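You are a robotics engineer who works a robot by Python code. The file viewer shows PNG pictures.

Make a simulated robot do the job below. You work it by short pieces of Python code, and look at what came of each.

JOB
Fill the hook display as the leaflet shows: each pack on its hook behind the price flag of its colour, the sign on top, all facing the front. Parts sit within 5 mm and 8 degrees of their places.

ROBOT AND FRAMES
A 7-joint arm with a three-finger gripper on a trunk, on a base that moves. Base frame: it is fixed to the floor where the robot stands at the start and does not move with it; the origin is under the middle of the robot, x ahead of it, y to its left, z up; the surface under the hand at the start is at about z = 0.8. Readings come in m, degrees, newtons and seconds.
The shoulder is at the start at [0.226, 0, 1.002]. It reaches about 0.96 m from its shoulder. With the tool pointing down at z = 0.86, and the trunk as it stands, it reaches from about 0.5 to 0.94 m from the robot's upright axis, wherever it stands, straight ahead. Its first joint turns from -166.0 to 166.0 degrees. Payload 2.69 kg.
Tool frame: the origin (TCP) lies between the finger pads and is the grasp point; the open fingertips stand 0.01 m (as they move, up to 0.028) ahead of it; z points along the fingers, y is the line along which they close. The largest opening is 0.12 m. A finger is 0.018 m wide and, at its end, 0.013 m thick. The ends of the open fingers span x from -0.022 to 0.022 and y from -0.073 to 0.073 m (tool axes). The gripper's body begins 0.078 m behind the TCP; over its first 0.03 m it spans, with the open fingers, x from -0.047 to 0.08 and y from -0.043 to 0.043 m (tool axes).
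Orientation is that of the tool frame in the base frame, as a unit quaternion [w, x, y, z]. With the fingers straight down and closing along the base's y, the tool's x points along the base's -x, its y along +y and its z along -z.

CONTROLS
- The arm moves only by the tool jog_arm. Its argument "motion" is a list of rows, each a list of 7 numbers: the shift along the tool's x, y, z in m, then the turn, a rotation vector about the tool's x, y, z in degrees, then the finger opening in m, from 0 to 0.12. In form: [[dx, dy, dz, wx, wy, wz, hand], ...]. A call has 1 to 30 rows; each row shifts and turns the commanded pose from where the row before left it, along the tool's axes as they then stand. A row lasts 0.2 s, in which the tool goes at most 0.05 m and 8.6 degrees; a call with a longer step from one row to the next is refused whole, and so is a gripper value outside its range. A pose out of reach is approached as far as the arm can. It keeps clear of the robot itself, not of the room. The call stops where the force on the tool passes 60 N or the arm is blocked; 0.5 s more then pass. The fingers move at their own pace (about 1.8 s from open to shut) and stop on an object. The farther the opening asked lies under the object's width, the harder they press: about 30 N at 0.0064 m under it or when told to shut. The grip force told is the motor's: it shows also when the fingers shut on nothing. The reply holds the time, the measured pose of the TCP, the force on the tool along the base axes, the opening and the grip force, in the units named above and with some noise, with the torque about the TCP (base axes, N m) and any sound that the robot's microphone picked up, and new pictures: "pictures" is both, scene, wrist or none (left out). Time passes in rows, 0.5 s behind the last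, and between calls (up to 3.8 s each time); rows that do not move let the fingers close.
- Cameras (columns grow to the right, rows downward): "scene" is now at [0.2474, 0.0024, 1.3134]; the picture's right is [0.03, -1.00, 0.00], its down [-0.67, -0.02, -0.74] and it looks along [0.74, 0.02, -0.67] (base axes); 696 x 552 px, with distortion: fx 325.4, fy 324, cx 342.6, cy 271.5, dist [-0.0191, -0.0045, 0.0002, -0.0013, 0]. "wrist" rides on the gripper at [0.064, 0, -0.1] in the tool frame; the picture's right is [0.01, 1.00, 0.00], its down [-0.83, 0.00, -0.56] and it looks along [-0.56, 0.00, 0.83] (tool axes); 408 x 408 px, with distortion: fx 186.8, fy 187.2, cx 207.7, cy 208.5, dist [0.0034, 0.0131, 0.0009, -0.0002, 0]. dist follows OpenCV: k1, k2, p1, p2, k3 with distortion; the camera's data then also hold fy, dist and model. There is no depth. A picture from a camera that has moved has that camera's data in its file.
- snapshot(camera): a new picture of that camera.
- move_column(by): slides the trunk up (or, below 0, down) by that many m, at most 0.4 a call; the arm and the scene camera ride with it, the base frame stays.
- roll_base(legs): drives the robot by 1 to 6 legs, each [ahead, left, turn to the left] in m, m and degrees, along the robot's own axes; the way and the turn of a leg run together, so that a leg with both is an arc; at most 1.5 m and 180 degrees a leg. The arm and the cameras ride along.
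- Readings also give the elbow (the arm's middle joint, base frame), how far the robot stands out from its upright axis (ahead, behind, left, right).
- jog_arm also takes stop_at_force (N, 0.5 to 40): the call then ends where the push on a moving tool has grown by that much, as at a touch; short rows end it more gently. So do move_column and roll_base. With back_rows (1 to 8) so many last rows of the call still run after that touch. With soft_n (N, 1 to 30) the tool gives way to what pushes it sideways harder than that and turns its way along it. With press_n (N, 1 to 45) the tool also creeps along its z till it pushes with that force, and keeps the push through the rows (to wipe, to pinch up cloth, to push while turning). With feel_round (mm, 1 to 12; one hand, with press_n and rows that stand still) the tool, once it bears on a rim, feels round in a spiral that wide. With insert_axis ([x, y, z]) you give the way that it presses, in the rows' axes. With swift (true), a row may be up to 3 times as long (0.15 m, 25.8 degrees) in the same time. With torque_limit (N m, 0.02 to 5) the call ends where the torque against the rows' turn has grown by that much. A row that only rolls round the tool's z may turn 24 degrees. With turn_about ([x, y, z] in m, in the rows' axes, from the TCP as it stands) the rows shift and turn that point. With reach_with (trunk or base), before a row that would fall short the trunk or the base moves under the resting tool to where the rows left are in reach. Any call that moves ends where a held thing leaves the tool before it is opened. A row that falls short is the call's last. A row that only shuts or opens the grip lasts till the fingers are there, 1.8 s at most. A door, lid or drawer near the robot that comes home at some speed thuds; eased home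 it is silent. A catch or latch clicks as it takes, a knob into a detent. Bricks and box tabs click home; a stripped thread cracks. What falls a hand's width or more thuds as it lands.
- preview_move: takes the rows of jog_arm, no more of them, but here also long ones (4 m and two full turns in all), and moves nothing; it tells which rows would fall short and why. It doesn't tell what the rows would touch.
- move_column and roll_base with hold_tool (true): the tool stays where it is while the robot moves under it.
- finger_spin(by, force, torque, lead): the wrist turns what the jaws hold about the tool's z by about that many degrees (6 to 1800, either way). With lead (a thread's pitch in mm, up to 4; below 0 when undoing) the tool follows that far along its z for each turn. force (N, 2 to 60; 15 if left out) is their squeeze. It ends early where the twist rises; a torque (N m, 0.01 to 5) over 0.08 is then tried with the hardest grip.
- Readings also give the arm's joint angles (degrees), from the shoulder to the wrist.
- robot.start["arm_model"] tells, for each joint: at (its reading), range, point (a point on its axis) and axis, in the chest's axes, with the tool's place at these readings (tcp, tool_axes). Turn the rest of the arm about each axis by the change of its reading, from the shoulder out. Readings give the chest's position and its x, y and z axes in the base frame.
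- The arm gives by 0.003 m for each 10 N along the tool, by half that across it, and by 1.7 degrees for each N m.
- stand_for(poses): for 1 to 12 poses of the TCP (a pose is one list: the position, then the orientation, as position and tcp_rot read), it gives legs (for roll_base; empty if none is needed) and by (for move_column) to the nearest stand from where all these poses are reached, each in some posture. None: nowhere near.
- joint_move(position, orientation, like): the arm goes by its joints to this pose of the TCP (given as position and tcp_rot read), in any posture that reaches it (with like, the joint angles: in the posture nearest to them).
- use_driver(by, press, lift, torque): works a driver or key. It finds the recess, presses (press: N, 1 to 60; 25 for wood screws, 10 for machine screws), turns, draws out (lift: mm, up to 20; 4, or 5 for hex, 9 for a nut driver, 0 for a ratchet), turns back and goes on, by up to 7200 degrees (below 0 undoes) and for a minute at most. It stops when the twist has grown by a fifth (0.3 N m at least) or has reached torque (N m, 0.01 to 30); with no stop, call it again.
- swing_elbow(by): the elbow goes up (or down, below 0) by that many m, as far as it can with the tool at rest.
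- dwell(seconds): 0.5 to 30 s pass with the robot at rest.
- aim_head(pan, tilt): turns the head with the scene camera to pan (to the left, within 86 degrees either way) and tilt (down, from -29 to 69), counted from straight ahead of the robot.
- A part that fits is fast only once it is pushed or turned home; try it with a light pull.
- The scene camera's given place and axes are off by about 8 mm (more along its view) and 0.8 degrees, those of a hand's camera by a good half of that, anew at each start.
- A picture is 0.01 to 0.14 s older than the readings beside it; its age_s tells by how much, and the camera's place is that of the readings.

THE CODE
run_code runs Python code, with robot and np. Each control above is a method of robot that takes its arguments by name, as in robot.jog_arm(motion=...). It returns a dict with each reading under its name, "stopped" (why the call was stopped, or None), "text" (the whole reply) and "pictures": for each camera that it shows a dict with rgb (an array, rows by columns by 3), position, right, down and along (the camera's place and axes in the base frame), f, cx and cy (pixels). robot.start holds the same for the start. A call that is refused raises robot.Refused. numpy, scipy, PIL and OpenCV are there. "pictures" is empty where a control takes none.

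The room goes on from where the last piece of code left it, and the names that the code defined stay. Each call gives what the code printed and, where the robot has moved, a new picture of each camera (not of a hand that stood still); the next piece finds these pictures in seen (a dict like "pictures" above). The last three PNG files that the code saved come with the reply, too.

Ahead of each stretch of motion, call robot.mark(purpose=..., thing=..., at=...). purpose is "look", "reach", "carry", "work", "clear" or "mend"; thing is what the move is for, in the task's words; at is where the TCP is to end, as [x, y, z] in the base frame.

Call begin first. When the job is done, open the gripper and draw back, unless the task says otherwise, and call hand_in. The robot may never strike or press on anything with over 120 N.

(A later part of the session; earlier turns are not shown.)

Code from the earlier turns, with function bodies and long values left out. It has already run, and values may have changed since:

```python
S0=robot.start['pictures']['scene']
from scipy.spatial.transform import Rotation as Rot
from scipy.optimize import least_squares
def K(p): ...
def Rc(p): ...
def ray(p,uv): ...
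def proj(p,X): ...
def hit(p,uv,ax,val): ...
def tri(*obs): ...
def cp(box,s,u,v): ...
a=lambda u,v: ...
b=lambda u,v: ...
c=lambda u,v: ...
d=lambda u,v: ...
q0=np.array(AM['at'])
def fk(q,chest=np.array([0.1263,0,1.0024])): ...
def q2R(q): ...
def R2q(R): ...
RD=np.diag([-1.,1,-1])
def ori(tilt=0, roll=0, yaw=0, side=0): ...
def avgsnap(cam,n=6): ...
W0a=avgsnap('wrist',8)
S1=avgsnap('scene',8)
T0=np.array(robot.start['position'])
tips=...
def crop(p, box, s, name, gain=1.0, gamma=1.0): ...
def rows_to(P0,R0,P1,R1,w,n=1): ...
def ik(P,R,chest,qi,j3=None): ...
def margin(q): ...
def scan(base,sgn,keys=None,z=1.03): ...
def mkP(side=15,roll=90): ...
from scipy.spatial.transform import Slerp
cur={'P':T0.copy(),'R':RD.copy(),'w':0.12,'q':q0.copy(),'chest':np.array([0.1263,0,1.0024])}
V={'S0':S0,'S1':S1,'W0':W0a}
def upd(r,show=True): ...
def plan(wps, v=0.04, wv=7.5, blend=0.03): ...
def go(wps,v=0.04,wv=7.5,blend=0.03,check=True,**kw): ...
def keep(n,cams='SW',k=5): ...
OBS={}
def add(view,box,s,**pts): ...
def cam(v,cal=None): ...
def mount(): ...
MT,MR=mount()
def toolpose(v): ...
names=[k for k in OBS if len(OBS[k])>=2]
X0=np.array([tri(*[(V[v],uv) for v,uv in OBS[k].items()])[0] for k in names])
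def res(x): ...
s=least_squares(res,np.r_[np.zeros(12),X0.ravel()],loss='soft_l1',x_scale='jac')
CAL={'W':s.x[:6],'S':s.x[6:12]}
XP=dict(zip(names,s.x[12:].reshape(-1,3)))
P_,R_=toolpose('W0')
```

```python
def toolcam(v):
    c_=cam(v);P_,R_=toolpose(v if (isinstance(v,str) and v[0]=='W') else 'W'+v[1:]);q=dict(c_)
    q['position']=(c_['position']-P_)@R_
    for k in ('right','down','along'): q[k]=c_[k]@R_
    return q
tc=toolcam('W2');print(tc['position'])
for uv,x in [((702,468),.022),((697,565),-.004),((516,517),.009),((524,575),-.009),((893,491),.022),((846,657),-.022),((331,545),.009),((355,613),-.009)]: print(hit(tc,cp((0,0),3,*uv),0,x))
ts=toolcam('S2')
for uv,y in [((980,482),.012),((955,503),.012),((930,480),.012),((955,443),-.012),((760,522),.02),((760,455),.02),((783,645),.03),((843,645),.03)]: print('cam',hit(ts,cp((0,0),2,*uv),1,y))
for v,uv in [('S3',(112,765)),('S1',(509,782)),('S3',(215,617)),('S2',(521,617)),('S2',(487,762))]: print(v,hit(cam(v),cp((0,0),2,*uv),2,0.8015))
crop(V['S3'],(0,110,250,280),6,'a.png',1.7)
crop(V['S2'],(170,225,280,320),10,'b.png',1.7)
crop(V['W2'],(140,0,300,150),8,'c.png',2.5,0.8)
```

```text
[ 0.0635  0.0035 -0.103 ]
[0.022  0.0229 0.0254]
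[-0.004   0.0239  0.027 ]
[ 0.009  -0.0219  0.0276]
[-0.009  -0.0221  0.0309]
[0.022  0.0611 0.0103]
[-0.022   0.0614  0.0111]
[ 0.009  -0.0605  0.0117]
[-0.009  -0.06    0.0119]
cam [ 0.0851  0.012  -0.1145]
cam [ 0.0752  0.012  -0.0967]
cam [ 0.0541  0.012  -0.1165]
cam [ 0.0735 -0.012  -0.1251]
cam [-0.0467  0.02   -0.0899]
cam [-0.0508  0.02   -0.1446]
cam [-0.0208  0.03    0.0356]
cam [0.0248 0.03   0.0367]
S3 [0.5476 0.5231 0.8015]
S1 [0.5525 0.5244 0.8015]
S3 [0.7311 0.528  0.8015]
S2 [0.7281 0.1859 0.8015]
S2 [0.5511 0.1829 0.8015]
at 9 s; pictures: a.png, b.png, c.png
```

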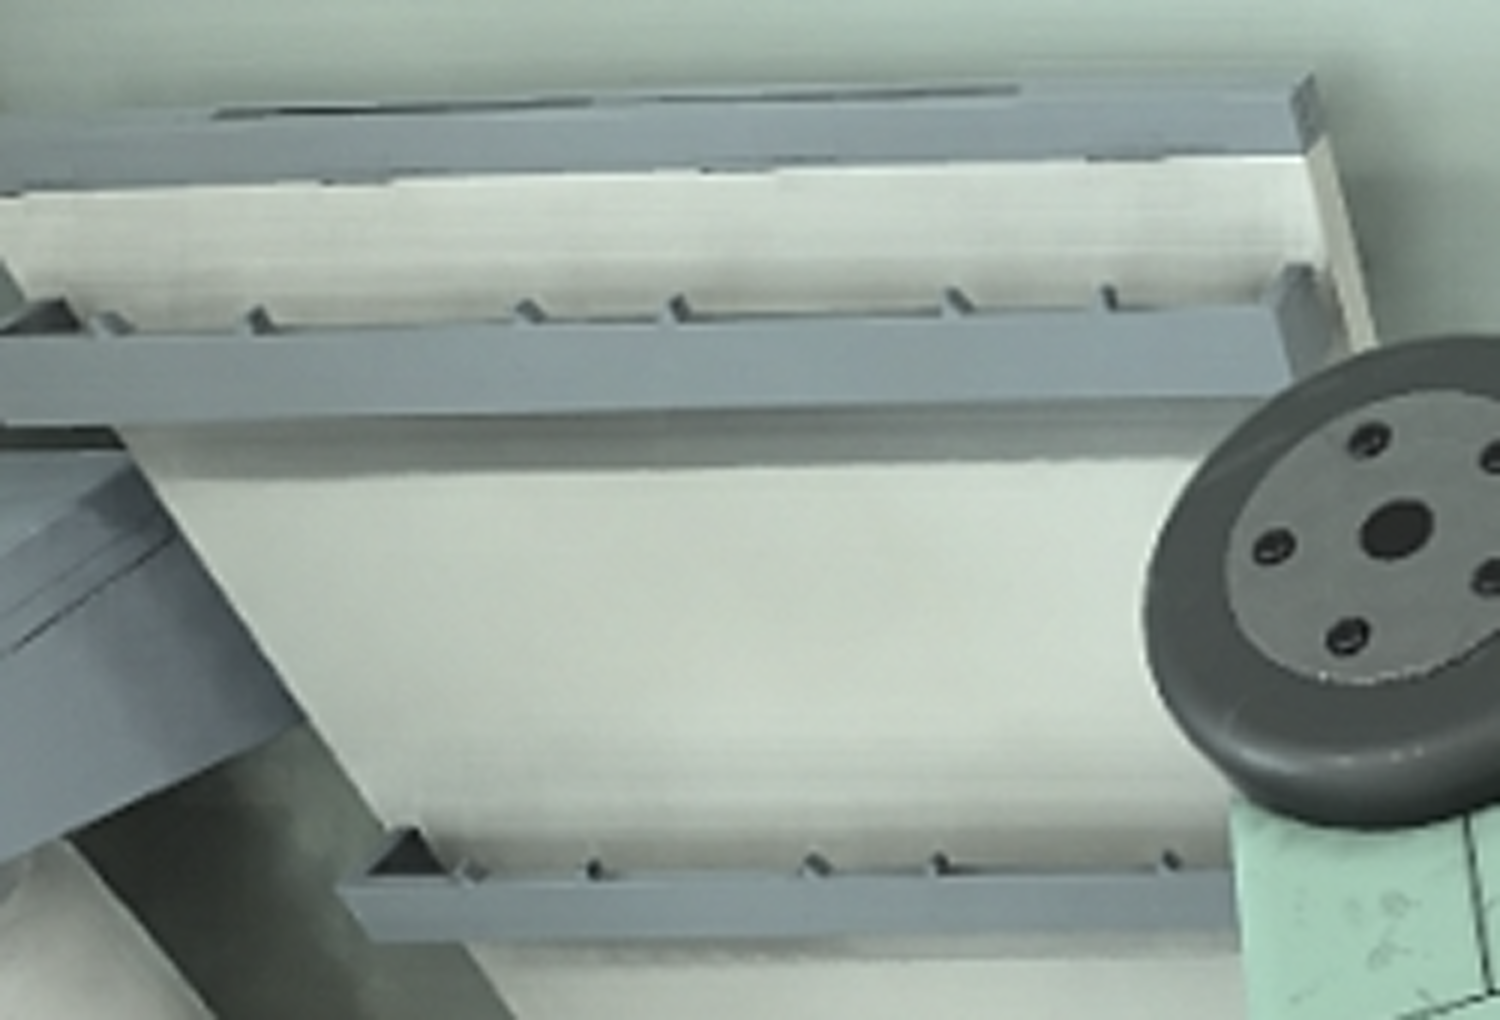

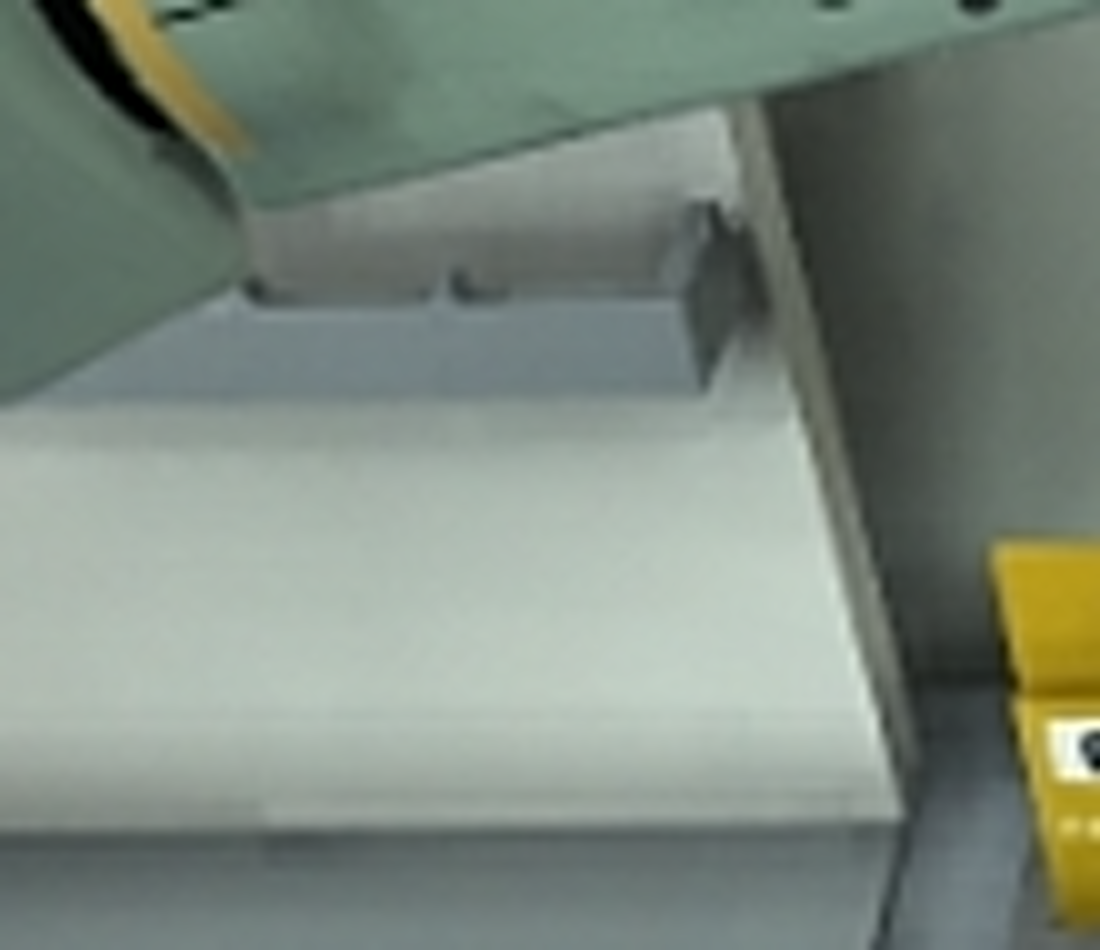

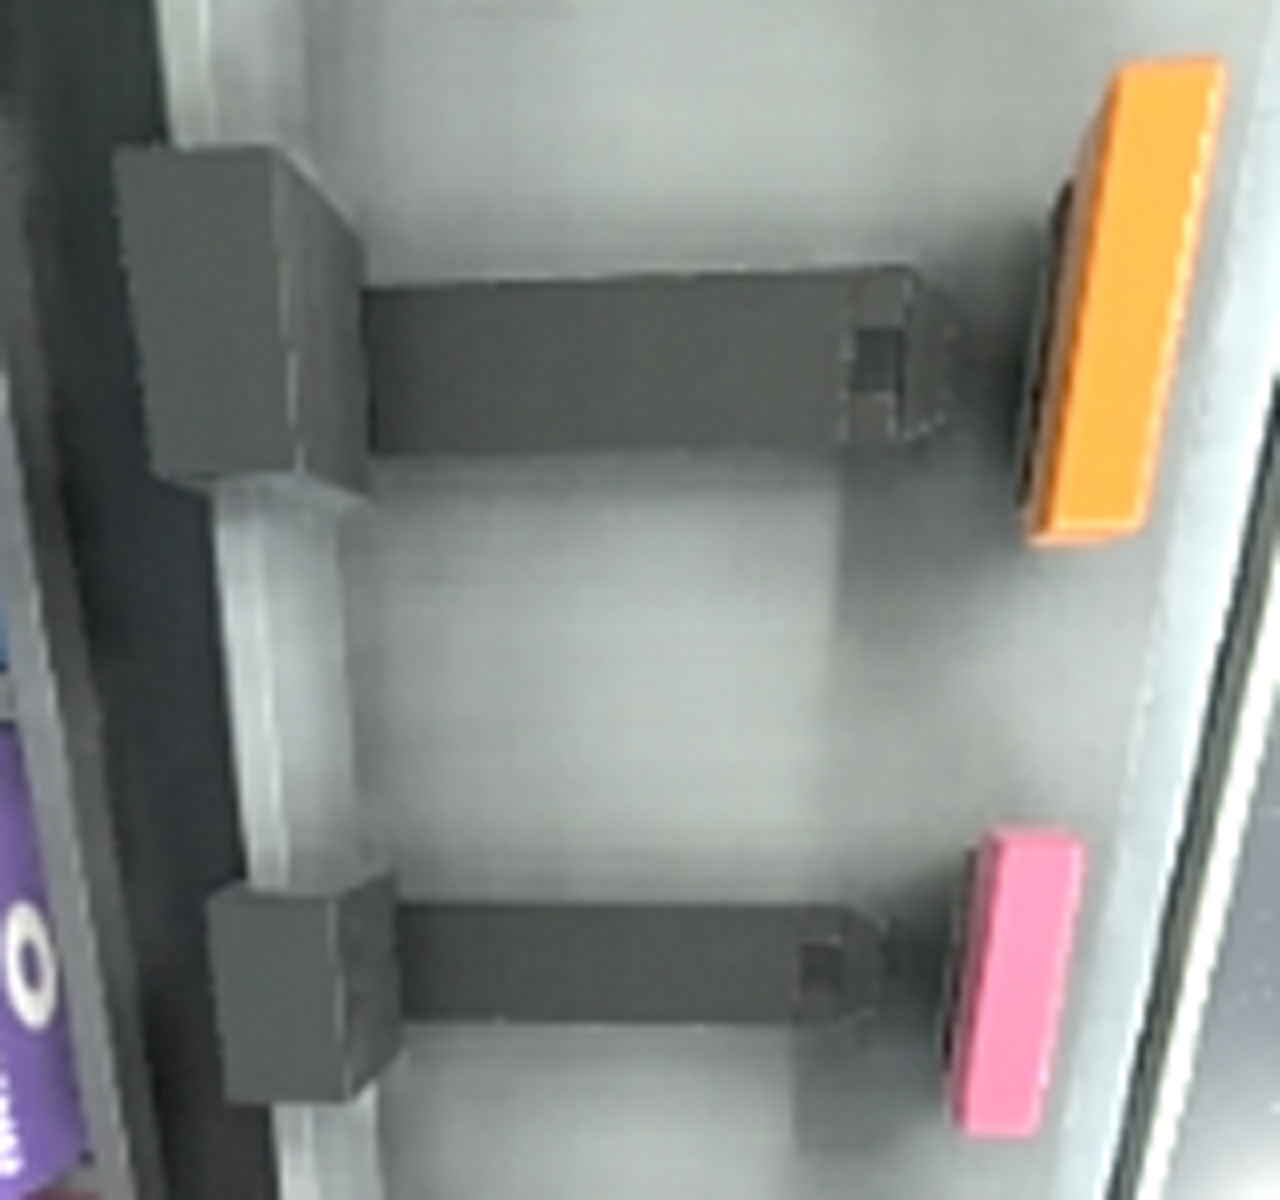

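```python
c3=cam('S3');c2=cam('S2')
A=lambda u,v:cp((0,110),6,u,v);B=lambda u,v:cp((170,225),10,u,v)
xb=0.7295
print('board edge',hit(c3,A(1305,158),0,xb),hit(c2,B(725,108),0,xb),hit(c2,B(903,820),0,xb),hit(c3,A(120,430),0,xb),hit(c3,A(520,1015),0,xb))
print('bracket back top: low R',hit(c2,B(716,203),0,xb),'low L',hit(c3,A(415,828),0,xb),'up R',hit(c3,A(1311,265),0,xb),'up L',hit(c3,A(65,299),0,xb))
for xr in (0.700,0.705,0.71):
    print(xr,'low TR',hit(c2,B(683,297),0,xr),'BR',hit(c2,B(706,395),0,xr),'TL',hit(c3,A(335,889),0,xr),'BL',hit(c3,A(375,940),0,xr),'up TR',hit(c3,A(1272,312),0,xr),hit(c3,A(1290,380),0,xr))
xr=0.7075
print([hit(c3,A(*uv),0,xr) for uv in [(112,325),(256,320),(528,312),(675,308),(956,301),(1103,298)]])
print([hit(c3,A(*uv),0,xr) for uv in [(470,872),(590,870),(815,866),(935,864),(1167,861)]],hit(c2,B(248,288),0,xr),hit(c2,B(452,285),0,xr))
print('top',[hit(c3,A(*uv),0,x) for uv,x in [((1291,96),.725),((1305,155),.725),((1311,73),.745),((215,115),.736),((1018,90),.736)]])
print([hit(c3,A(*uv),1,0.186) for uv in [(1291,96),(1305,155),(1311,73),(1325,135)]], hit(c2,B(918,765),1,0.186))
# kit rail
for z in (0.843,0.846,0.849):
    print(z,[hit(cam('W3'),cp((0,0),3,*uv),2,z)[0].round(4) for uv in [(530,286),(530,305)]],[hit(cam('W2'),cp((140,0),8,*uv),2,z)[0].round(4) for uv in [(230,700),(272,700)]],[hit(cam('W0'),cp((0,80),9,*uv),2,z)[0].round(4) for uv in [(600,995),(600,962)]])
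```

```text
board edge [0.7295 0.1863 1.1683] [0.7295 0.186  0.9926] [0.7295 0.1864 0.8054] [0.7295 0.5295 1.1045] [0.7295 0.5278 0.8909]
bracket back top: low R [0.7295 0.1921 0.9715] low L [0.7295 0.5205 0.9697] up R [0.7295 0.1916 1.1418] up L [0.7295 0.5209 1.1411]
0.7 low TR [0.7    0.191  0.9719] BR [0.7    0.1917 0.9493] TL [0.7    0.5274 0.9684] BL [0.7    0.5263 0.9482] up TR [0.7    0.1926 1.1412] [0.7    0.1928 1.1239]
0.705 low TR [0.705  0.193  0.9681] BR [0.705  0.1938 0.9453] TL [0.705  0.533  0.9646] BL [0.705  0.532  0.9442] up TR [0.705  0.1947 1.1393] [0.705  0.1948 1.1218]
0.71 low TR [0.71   0.1951 0.9644] BR [0.71   0.1958 0.9413] TL [0.71   0.5387 0.9608] BL [0.71   0.5376 0.9402] up TR [0.71   0.1967 1.1373] [0.71   0.1969 1.1196]
[array([0.7075, 0.4899, 1.1421]), array([0.7075, 0.4517, 1.1422]), array([0.7075, 0.3811, 1.1423]), array([0.7075, 0.3436, 1.1424]), array([0.7075, 0.2729, 1.1426]), array([0.7075, 0.2363, 1.1426])]
[array([0.7075, 0.4894, 0.9686]), array([0.7075, 0.4515, 0.9687]), array([0.7075, 0.3812, 0.9692]), array([0.7075, 0.3441, 0.9694]), array([0.7075, 0.2731, 0.9694])] [0.7075 0.2726 0.9694] [0.7075 0.2353 0.9696]
top [array([0.725 , 0.1843, 1.1842]), array([0.725 , 0.1845, 1.1704]), array([0.745 , 0.1854, 1.1839]), array([0.736 , 0.4582, 1.1837]), array([0.736 , 0.2548, 1.1838])]
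[array([0.7295, 0.186 , 1.1829]), array([0.7291, 0.186 , 1.1692]), array([0.7465, 0.186 , 1.1835]), array([0.7459, 0.186 , 1.1688])] [0.7456 0.186  0.8061]
0.843 [np.float64(0.6452), np.float64(0.6396)] [np.float64(0.6448), np.float64(0.6387)] [np.float64(0.6452), np.float64(0.6389)]
0.846 [np.float64(0.6441), np.float64(0.6387)] [np.float64(0.6439), np.float64(0.6379)] [np.float64(0.6436), np.float64(0.6374)]
0.849 [np.float64(0.6431), np.float64(0.6377)] [np.float64(0.6429), np.float64(0.637)] [np.float64(0.642), np.float64(0.6359)]
at 9 s; pictures: none, as the robot has not moved
```

```python
MS=[((V[k]['position']-V[k]['P'])@V[k]['R'],V[k]['R'].T@Rc(V[k])) for k in ('W0','W2','W3')]
def upd(r,show=True):
    cur['q']=np.array(r['joint angles'],float);cur['chest']=np.array(r['chest position'],float);cur['gw']=r['gripper_width'];cur['r']=r
    p=robot.snapshot(camera='wrist')['pictures']['wrist']
    Rr=q2R(r['tcp_rot']);MS.append(((p['position']-np.array(r['position']))@Rr,Rr.T@Rc(p)))
    cur['P'],cur['R']=toolpose(p)
    if show:
        skip=('stands out','chest axes','head pan','robot x','trunk travel','tcp_rot','joints allow','position')
        print('P',cur['P'],' | '.join(l for l in r['text'].split('\n') if not l.startswith(skip)))
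        if r['stopped']: print('STOPPED',r['stopped'])
    return r
for k,Rt in (('W0',RD),('W2',ori(8,-90)),('W3',ori(22,180))):
    P_,R_=toolpose(k);print(P_,np.degrees(Rot.from_matrix(R_@Rt.T).as_rotvec()))
cur['P'],cur['R']=toolpose('W3')
RH=ori(16,180,yaw=0.4)
robot.mark(purpose="reach", thing="the first hook", at=[0.5685,-0.261,0.837])
go([([0.5685,-0.261,0.875],RH,0.036),([0.5685,-0.261,0.8375],RH,0.036)],v=0.02,blend=0.015)
keep(4,'W')
crop(V['W4'],(54,0,354,300),4,'a.png',2.2,0.8)
```

```text
[0.5706 0.0563 0.9987] [-0.0462 -0.0581 -0.0012]
[ 0.5856 -0.0896  0.9842] [-0.0681 -0.1488  0.0669]
[ 0.5547 -0.2482  0.9245] [-0.1503  0.35    0.2869]
P [ 0.5678 -0.259   0.839 ] t: 10.9 | wrist_force: [1.0, 0.6, 6.7] | moment: [-0.13, 0.06, -0.03] | gripper_width: 0.035 | finger_force: 0.1 | joint angles: [-21.1, 103.8, 86.2, 126.8, 92.2, 89.6, -106.6] | elbow: [0.5668, 0.0935, 1.0893] | chest position: [0.126, -0.0001, 1.0023]
  err mm [-0.7  2.   1.5] [ 0.24 -0.35 -0.06]
at 11 s; pictures: scene, wrist, a.png
```

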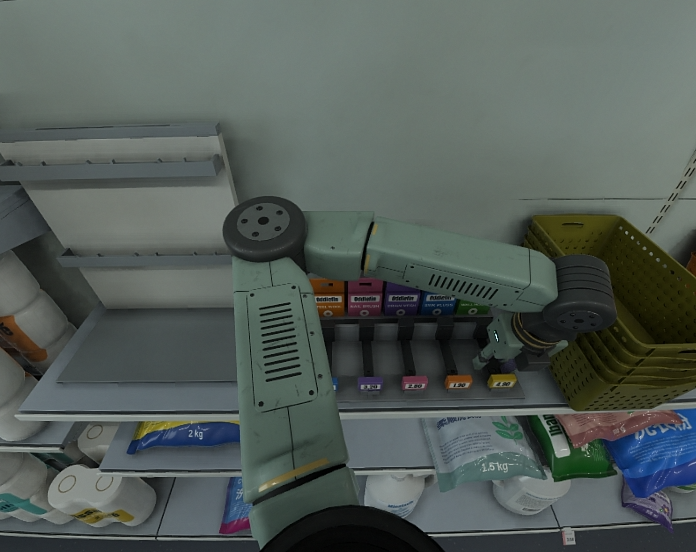

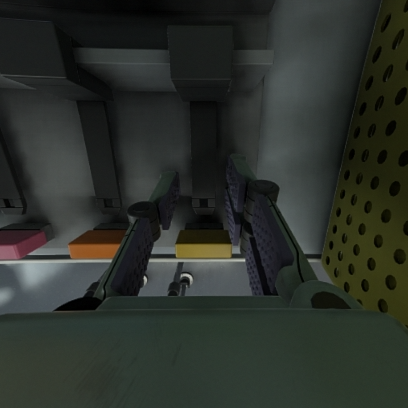

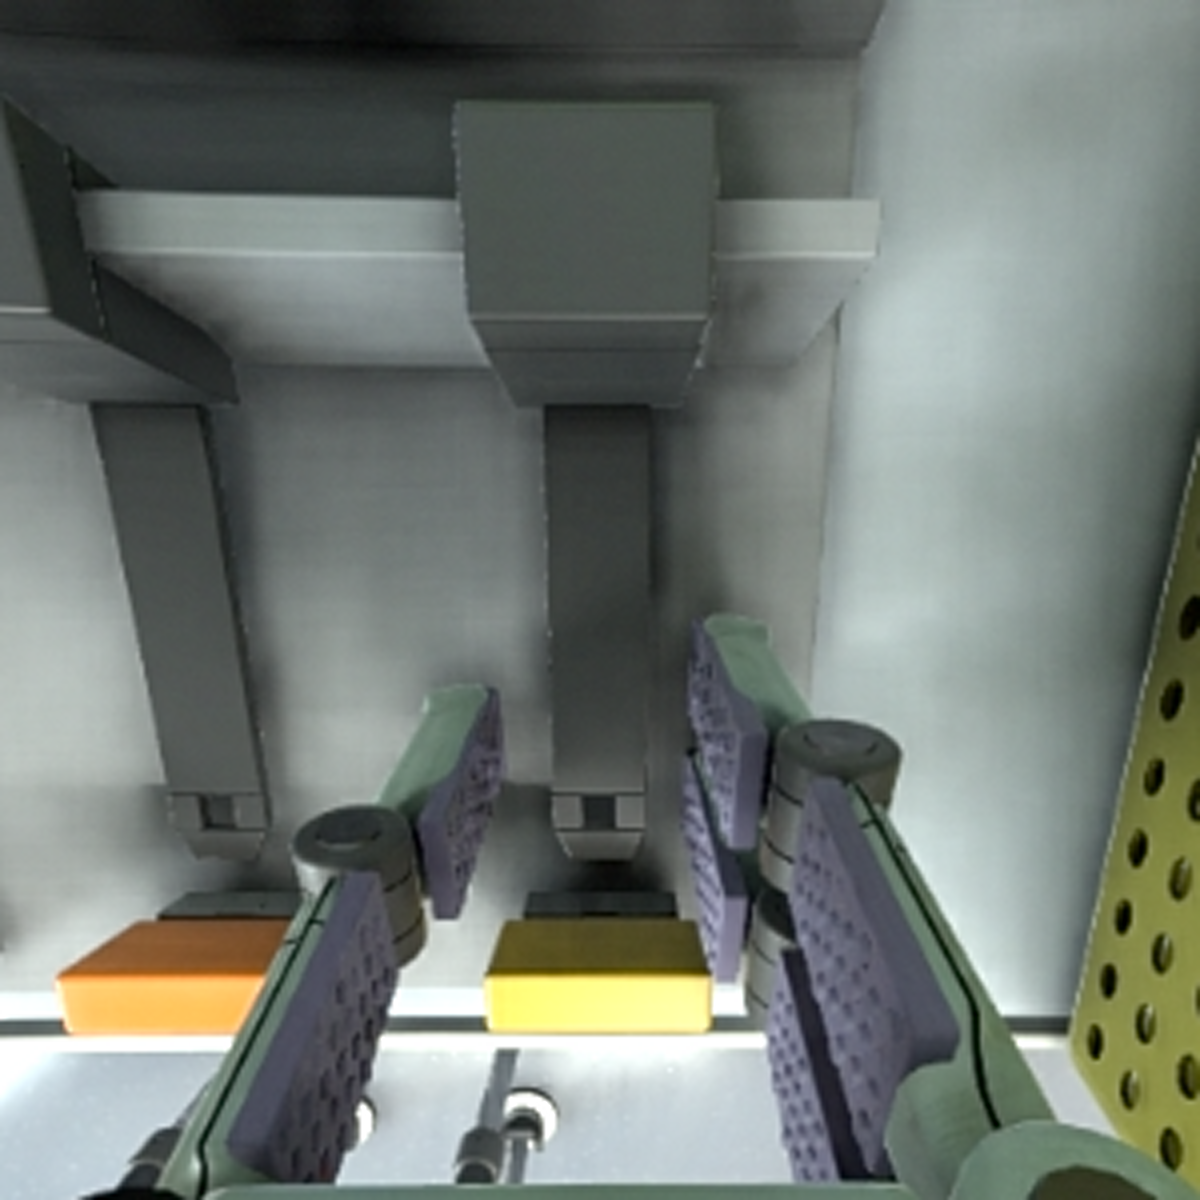

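```python
add('W4',(54,0),4,h6BL=(455,101),h6BR=(716,103),h6FR=(710,317),h6FL=(468,316),h6o=(599,812),h5o=(218,811),h5FR=(47,311),h5BR=(4,97),h5rL=(91,403),h5rR=(198,405),h5bR=(236,403),h5tL=(196,858),h5tR=(253,858),fyBL=(487,973),foBL=(57,976),foFL=(65,1033))
def ba(extra=None,show=()):
    global CAL,XP,names
    names=[k for k in OBS if len(OBS[k])>=2 and any(v[0]=='W' for v in OBS[k])]
    X0=np.array([tri(*[(cam(v),uv) for v,uv in OBS[k].items()])[0] for k in names])
    vs=[v for v in V if any(v in OBS[k] for k in names)]
    I={v:[i for i,k in enumerate(names) if v in OBS[k]] for v in vs};U={v:np.array([OBS[names[i]][v] for i in I[v]]) for v in vs}
    def res(x):
        cal={'W':x[:6],'S':x[6:12]};X=x[12:].reshape(-1,3)
        e=[((proj(cam(v,cal),X[I[v]])-U[v])/0.35).ravel() for v in vs]
        return np.concatenate(e+[x[:3]/3,x[3:6]/0.5,x[6:9]/8,x[9:12]/0.8])
    s=least_squares(res,np.r_[CAL['W'],CAL['S'],X0.ravel()],loss='soft_l1',x_scale='jac')
    CAL={'W':s.x[:6],'S':s.x[6:12]};print(CAL,np.sqrt(np.mean(s.fun**2)));print(np.sqrt(np.diag(np.linalg.inv(s.jac.T@s.jac)))[:12])
    XP=dict(zip(names,s.x[12:].reshape(-1,3)))
    for k in sorted(names):
        if any(v in OBS[k] for v in show) or k in show: print(k,XP[k],{v:np.round(proj(cam(v),XP[k])[0]-uv,1).tolist() for v,uv in OBS[k].items()})
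ba(show=['W4','trFL','plFR'])
tc=toolcam('W4');c4=cam('W4');C=lambda u,v:cp((54,0),4,u,v)
for uv,x in [((692,622),.022),((686,757),-.004),((680,822),-.022),((498,689),.009),((503,770),-.009)]: print(hit(tc,C(*uv),0,x))
print('rail foot',hit(c4,C(400,368),0,0.6377),hit(cam('W3'),cp((0,0),3,540,346),0,0.6377),hit(cam('W0'),cp((0,80),9,650,858),0,0.6377))
print(tri((c4,C(795,365)),(cam('W3'),cp((0,0),3,727,345))),tri((c4,C(877,254)),(cam('W3'),cp((0,0),3,757,306))),tri((c4,C(880,201)),(cam('W3'),cp((0,0),3,758,287))))
print(MS[-1][0])
```

```text
{'W': array([4.7791, 3.9865, 0.071 , 0.6676, 0.1103, 0.1503]), 'S': array([ -2.7873,   7.5885, -12.5983,  -0.0534,  -0.1709,   0.4816])} 1.2186322902759095
[0.3552 0.631  0.7463 0.0773 0.0626 0.0761 1.5905 1.8083 0.8973 0.1564 0.1365 0.0749]
foBL [ 0.5358 -0.1676  0.8358] {'W0': [0.3, -0.3], 'W2': [0.1, -0.7], 'S0': [-0.1, -0.1], 'W4': [-0.1, -0.1]}
foFL [ 0.5249 -0.1676  0.8367] {'W0': [0.0, 0.1], 'W2': [-0.4, 0.0], 'W4': [0.1, 0.3]}
fyBL [ 0.5367 -0.2423  0.8354] {'W3': [-0.3, 0.6], 'S0': [0.0, -0.2], 'W4': [0.1, -0.1]}
h5BR [ 0.6473 -0.2004  0.855 ] {'W0': [0.1, -0.4], 'W2': [0.1, -0.2], 'W3': [-0.4, 0.3], 'W4': [0.1, -0.2]}
h5FR [ 0.6288 -0.2001  0.8551] {'W0': [-0.8, 0.2], 'W2': [-0.1, 0.2], 'W3': [-1.6, -1.4], 'W4': [0.2, 0.2]}
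h5bR [ 0.6294 -0.2013  0.8148] {'W0': [0.1, 0.2], 'W3': [0.5, -0.0], 'W4': [-0.1, 0.1]}
h5o [ 0.5588 -0.1871  0.8131] {'W0': [0.6, 0.1], 'W2': [-0.1, 0.0], 'S0': [0.3, -0.6], 'W4': [0.1, 0.8]}
h5rL [ 0.6288 -0.1782  0.8152] {'W0': [0.1, 1.1], 'W2': [0.2, -0.2], 'W3': [-0.8, -0.4], 'W4': [0.1, 0.2]}
h5rR [ 0.6287 -0.1956  0.8156] {'W0': [0.0, 0.7], 'W2': [-0.1, -0.0], 'W3': [-0.7, -0.2], 'W4': [0.2, 0.4]}
h5tL [ 0.5496 -0.1814  0.813 ] {'W0': [0.1, 0.4], 'W4': [0.1, 0.2]}
h5tR [ 0.55   -0.193   0.8137] {'W0': [0.1, 0.2], 'W4': [0.0, 0.1]}
h6BL [ 0.6462 -0.2476  0.8595] {'W3': [0.5, -0.7], 'W4': [-0.1, 0.1]}
h6BR [ 0.6453 -0.2738  0.8617] {'W3': [-0.7, 0.0], 'W4': [0.2, -0.0]}
h6FL [ 0.6275 -0.2481  0.8608] {'W3': [0.1, -1.5], 'W4': [-0.0, 0.2]}
h6FR [ 0.6168 -0.2705  0.8947] {'W3': [-0.2, 0.1], 'W4': [0.1, -0.0]}
h6o [ 0.5593 -0.2614  0.8111] {'W3': [-0.4, -0.1], 'S0': [-0.1, -0.0], 'W4': [0.2, 0.1]}
plFR [0.5509 0.1847 0.7981] {'W0': [-0.0, 0.7], 'W2': [0.0, 0.8], 'S0': [0.0, -0.0], 'S1': [0.3, 1.7], 'S2': [-0.8, 0.2]}
trFL [0.51   0.1503 0.7975] {'W0': [-0.3, -0.1], 'S0': [-0.1, -0.0], 'S1': [-1.0, -0.5], 'S2': [0.5, 0.1]}
[0.022  0.0184 0.024 ]
[-0.004   0.0189  0.0248]
[-0.022   0.0191  0.0303]
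[ 0.009  -0.0158  0.0262]
[-0.009  -0.0167  0.0288]
rail foot [ 0.6377 -0.2261  0.8045] [ 0.6377 -0.2209  0.8028] [ 0.6377 -0.1686  0.8009]
(array([ 0.6309, -0.2895,  0.8325]), [array([-0. ,  0.4]), array([-0. , -0.2])]) (array([ 0.6394, -0.2964,  0.8443]), [array([0.4, 0.8]), array([-0.2, -0.4])]) (array([ 0.6457, -0.2968,  0.8421]), [array([0.5, 0.7]), array([-0.3, -0.3])])
[ 0.0654 -0.0011 -0.0994]
at 11 s; pictures: none, as the robot has not moved
```

```python
def rel(ds,w=None,**kw):
    # ds: list of base-frame shifts (optionally with a 4th number: opening)
    rows=[]
    for d_ in ds:
        if len(d_)>3: w=d_[3]
        rows.append([float(x) for x in cur['R'].T@np.array(d_[:3],float)]+[0,0,0,cur['w'] if w is None else w])
    r=upd(robot.jog_arm(motion=rows,**kw));cur['w']=rows[-1][6];return r
rel([[0,-0.0005,0.0027],[0,0,0,0.011],[0,0,0,0.011]])
keep(5,'W')
crop(V['W5'],(54,0,354,300),4,'a.png',2.2,0.8)
```

```text
P [ 0.5665 -0.2598  0.8405] t: 12.4 | wrist_force: [0.3, 0.3, 0.1] | mean force: [0.24, -0.12, -0.03] | moment: [0.02, -0.01, -0.01] | gripper_width: 0.0181 | finger_force: 29.5 | joint angles: [-21.2, 103.8, 86.0, 126.7, 92.0, 89.6, -106.4] | elbow: [0.5638, 0.0945, 1.0892] | chest position: [0.1262, -0.0003, 1.0021]
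at 12 s; pictures: scene, wrist, a.png
```

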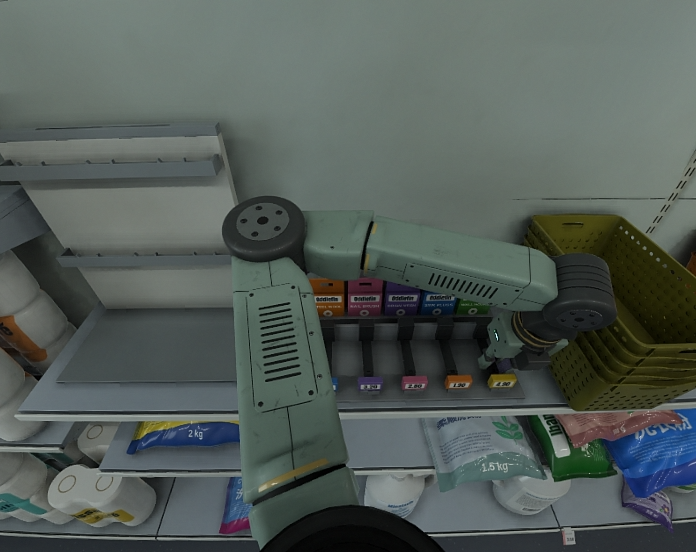

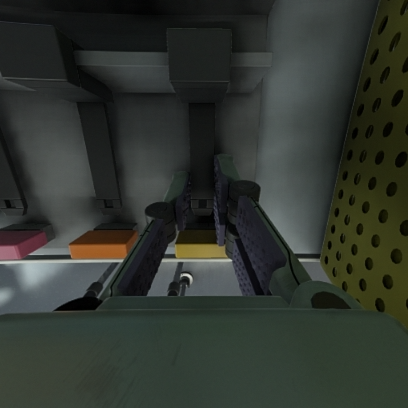

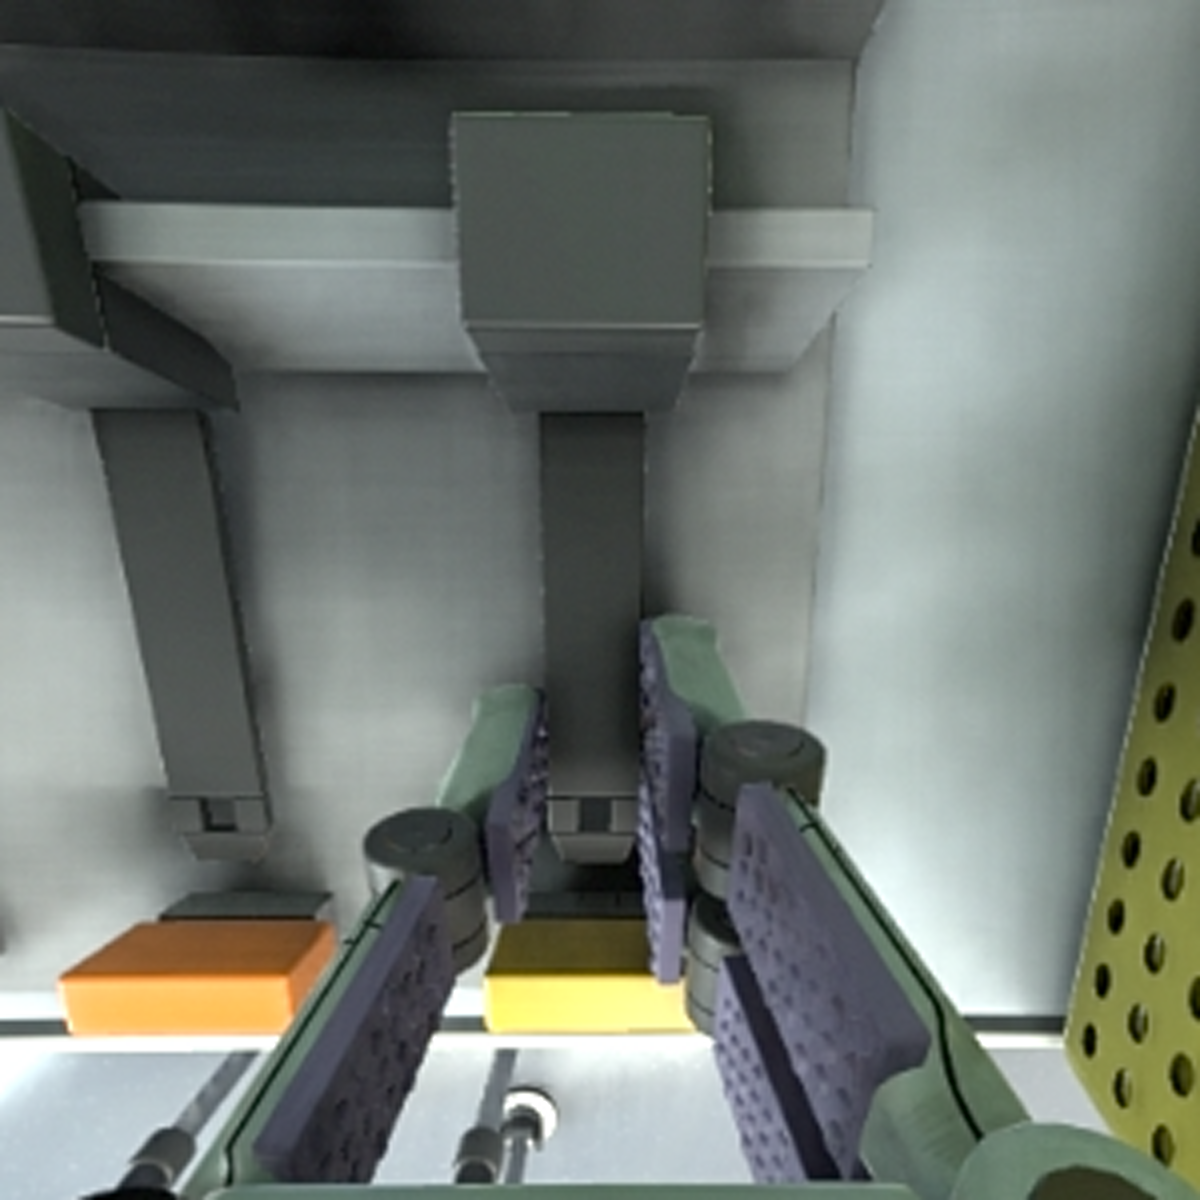

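```python
G1=(cur['P'].copy(),cur['R'].copy())
robot.mark(purpose="carry", thing="the first hook, to the lower rail", at=[0.630,0.249,0.9635])
RHd=Rot.from_euler('z',0.4,degrees=True).as_matrix()@G1[1]
go([(G1[0]+[0,0,0.04],None,None)],v=0.012)
keep(6,'W')
go([(G1[0]+[0,0.02,0.10],None,None),([0.58,0.17,1.0],RHd,None),([0.612,0.249,1.005],RHd,None)])
upd(robot.aim_head(pan=25,tilt=33),False)
keep(7)
crop(V['W7'],(0,0,408,300),3,'a.png',1.8,0.8);crop(V['S7'],(0,0,696,552),2,'b.png',1.6);crop(V['W6'],(54,0,354,300),3,'c.png',2.2,0.8)
```

```text
P [ 0.5689 -0.2606  0.8795] t: 13.7 | wrist_force: [0.2, 0.0, 0.0] | moment: [0.01, 0.01, -0.01] | gripper_width: 0.0181 | finger_force: 29.7 | joint angles: [-21.7, 106.4, 81.0, 124.9, 87.1, 92.0, -104.5] | elbow: [0.5592, 0.0957, 1.1074] | chest position: [0.1262, -0.0003, 1.0021]
  err mm [ 2.4 -0.8 -1. ] 
P [0.6115 0.2494 1.0053] t: 17.4 | wrist_force: [-0.3, -0.5, -0.4] | moment: [-0.01, 0.02, 0.02] | gripper_width: 0.0181 | finger_force: 30.4 | joint angles: [-93.3, 99.7, 60.4, 111.2, 75.9, 98.7, -23.5] | elbow: [0.2326, 0.3508, 1.0781] | chest position: [0.1261, -0.0004, 1.0021]
  err mm [-0.5  0.4  0.3] [ 0.14  0.03 -0.04]
at 19 s; pictures: scene, wrist, a.png, b.png, c.png
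```

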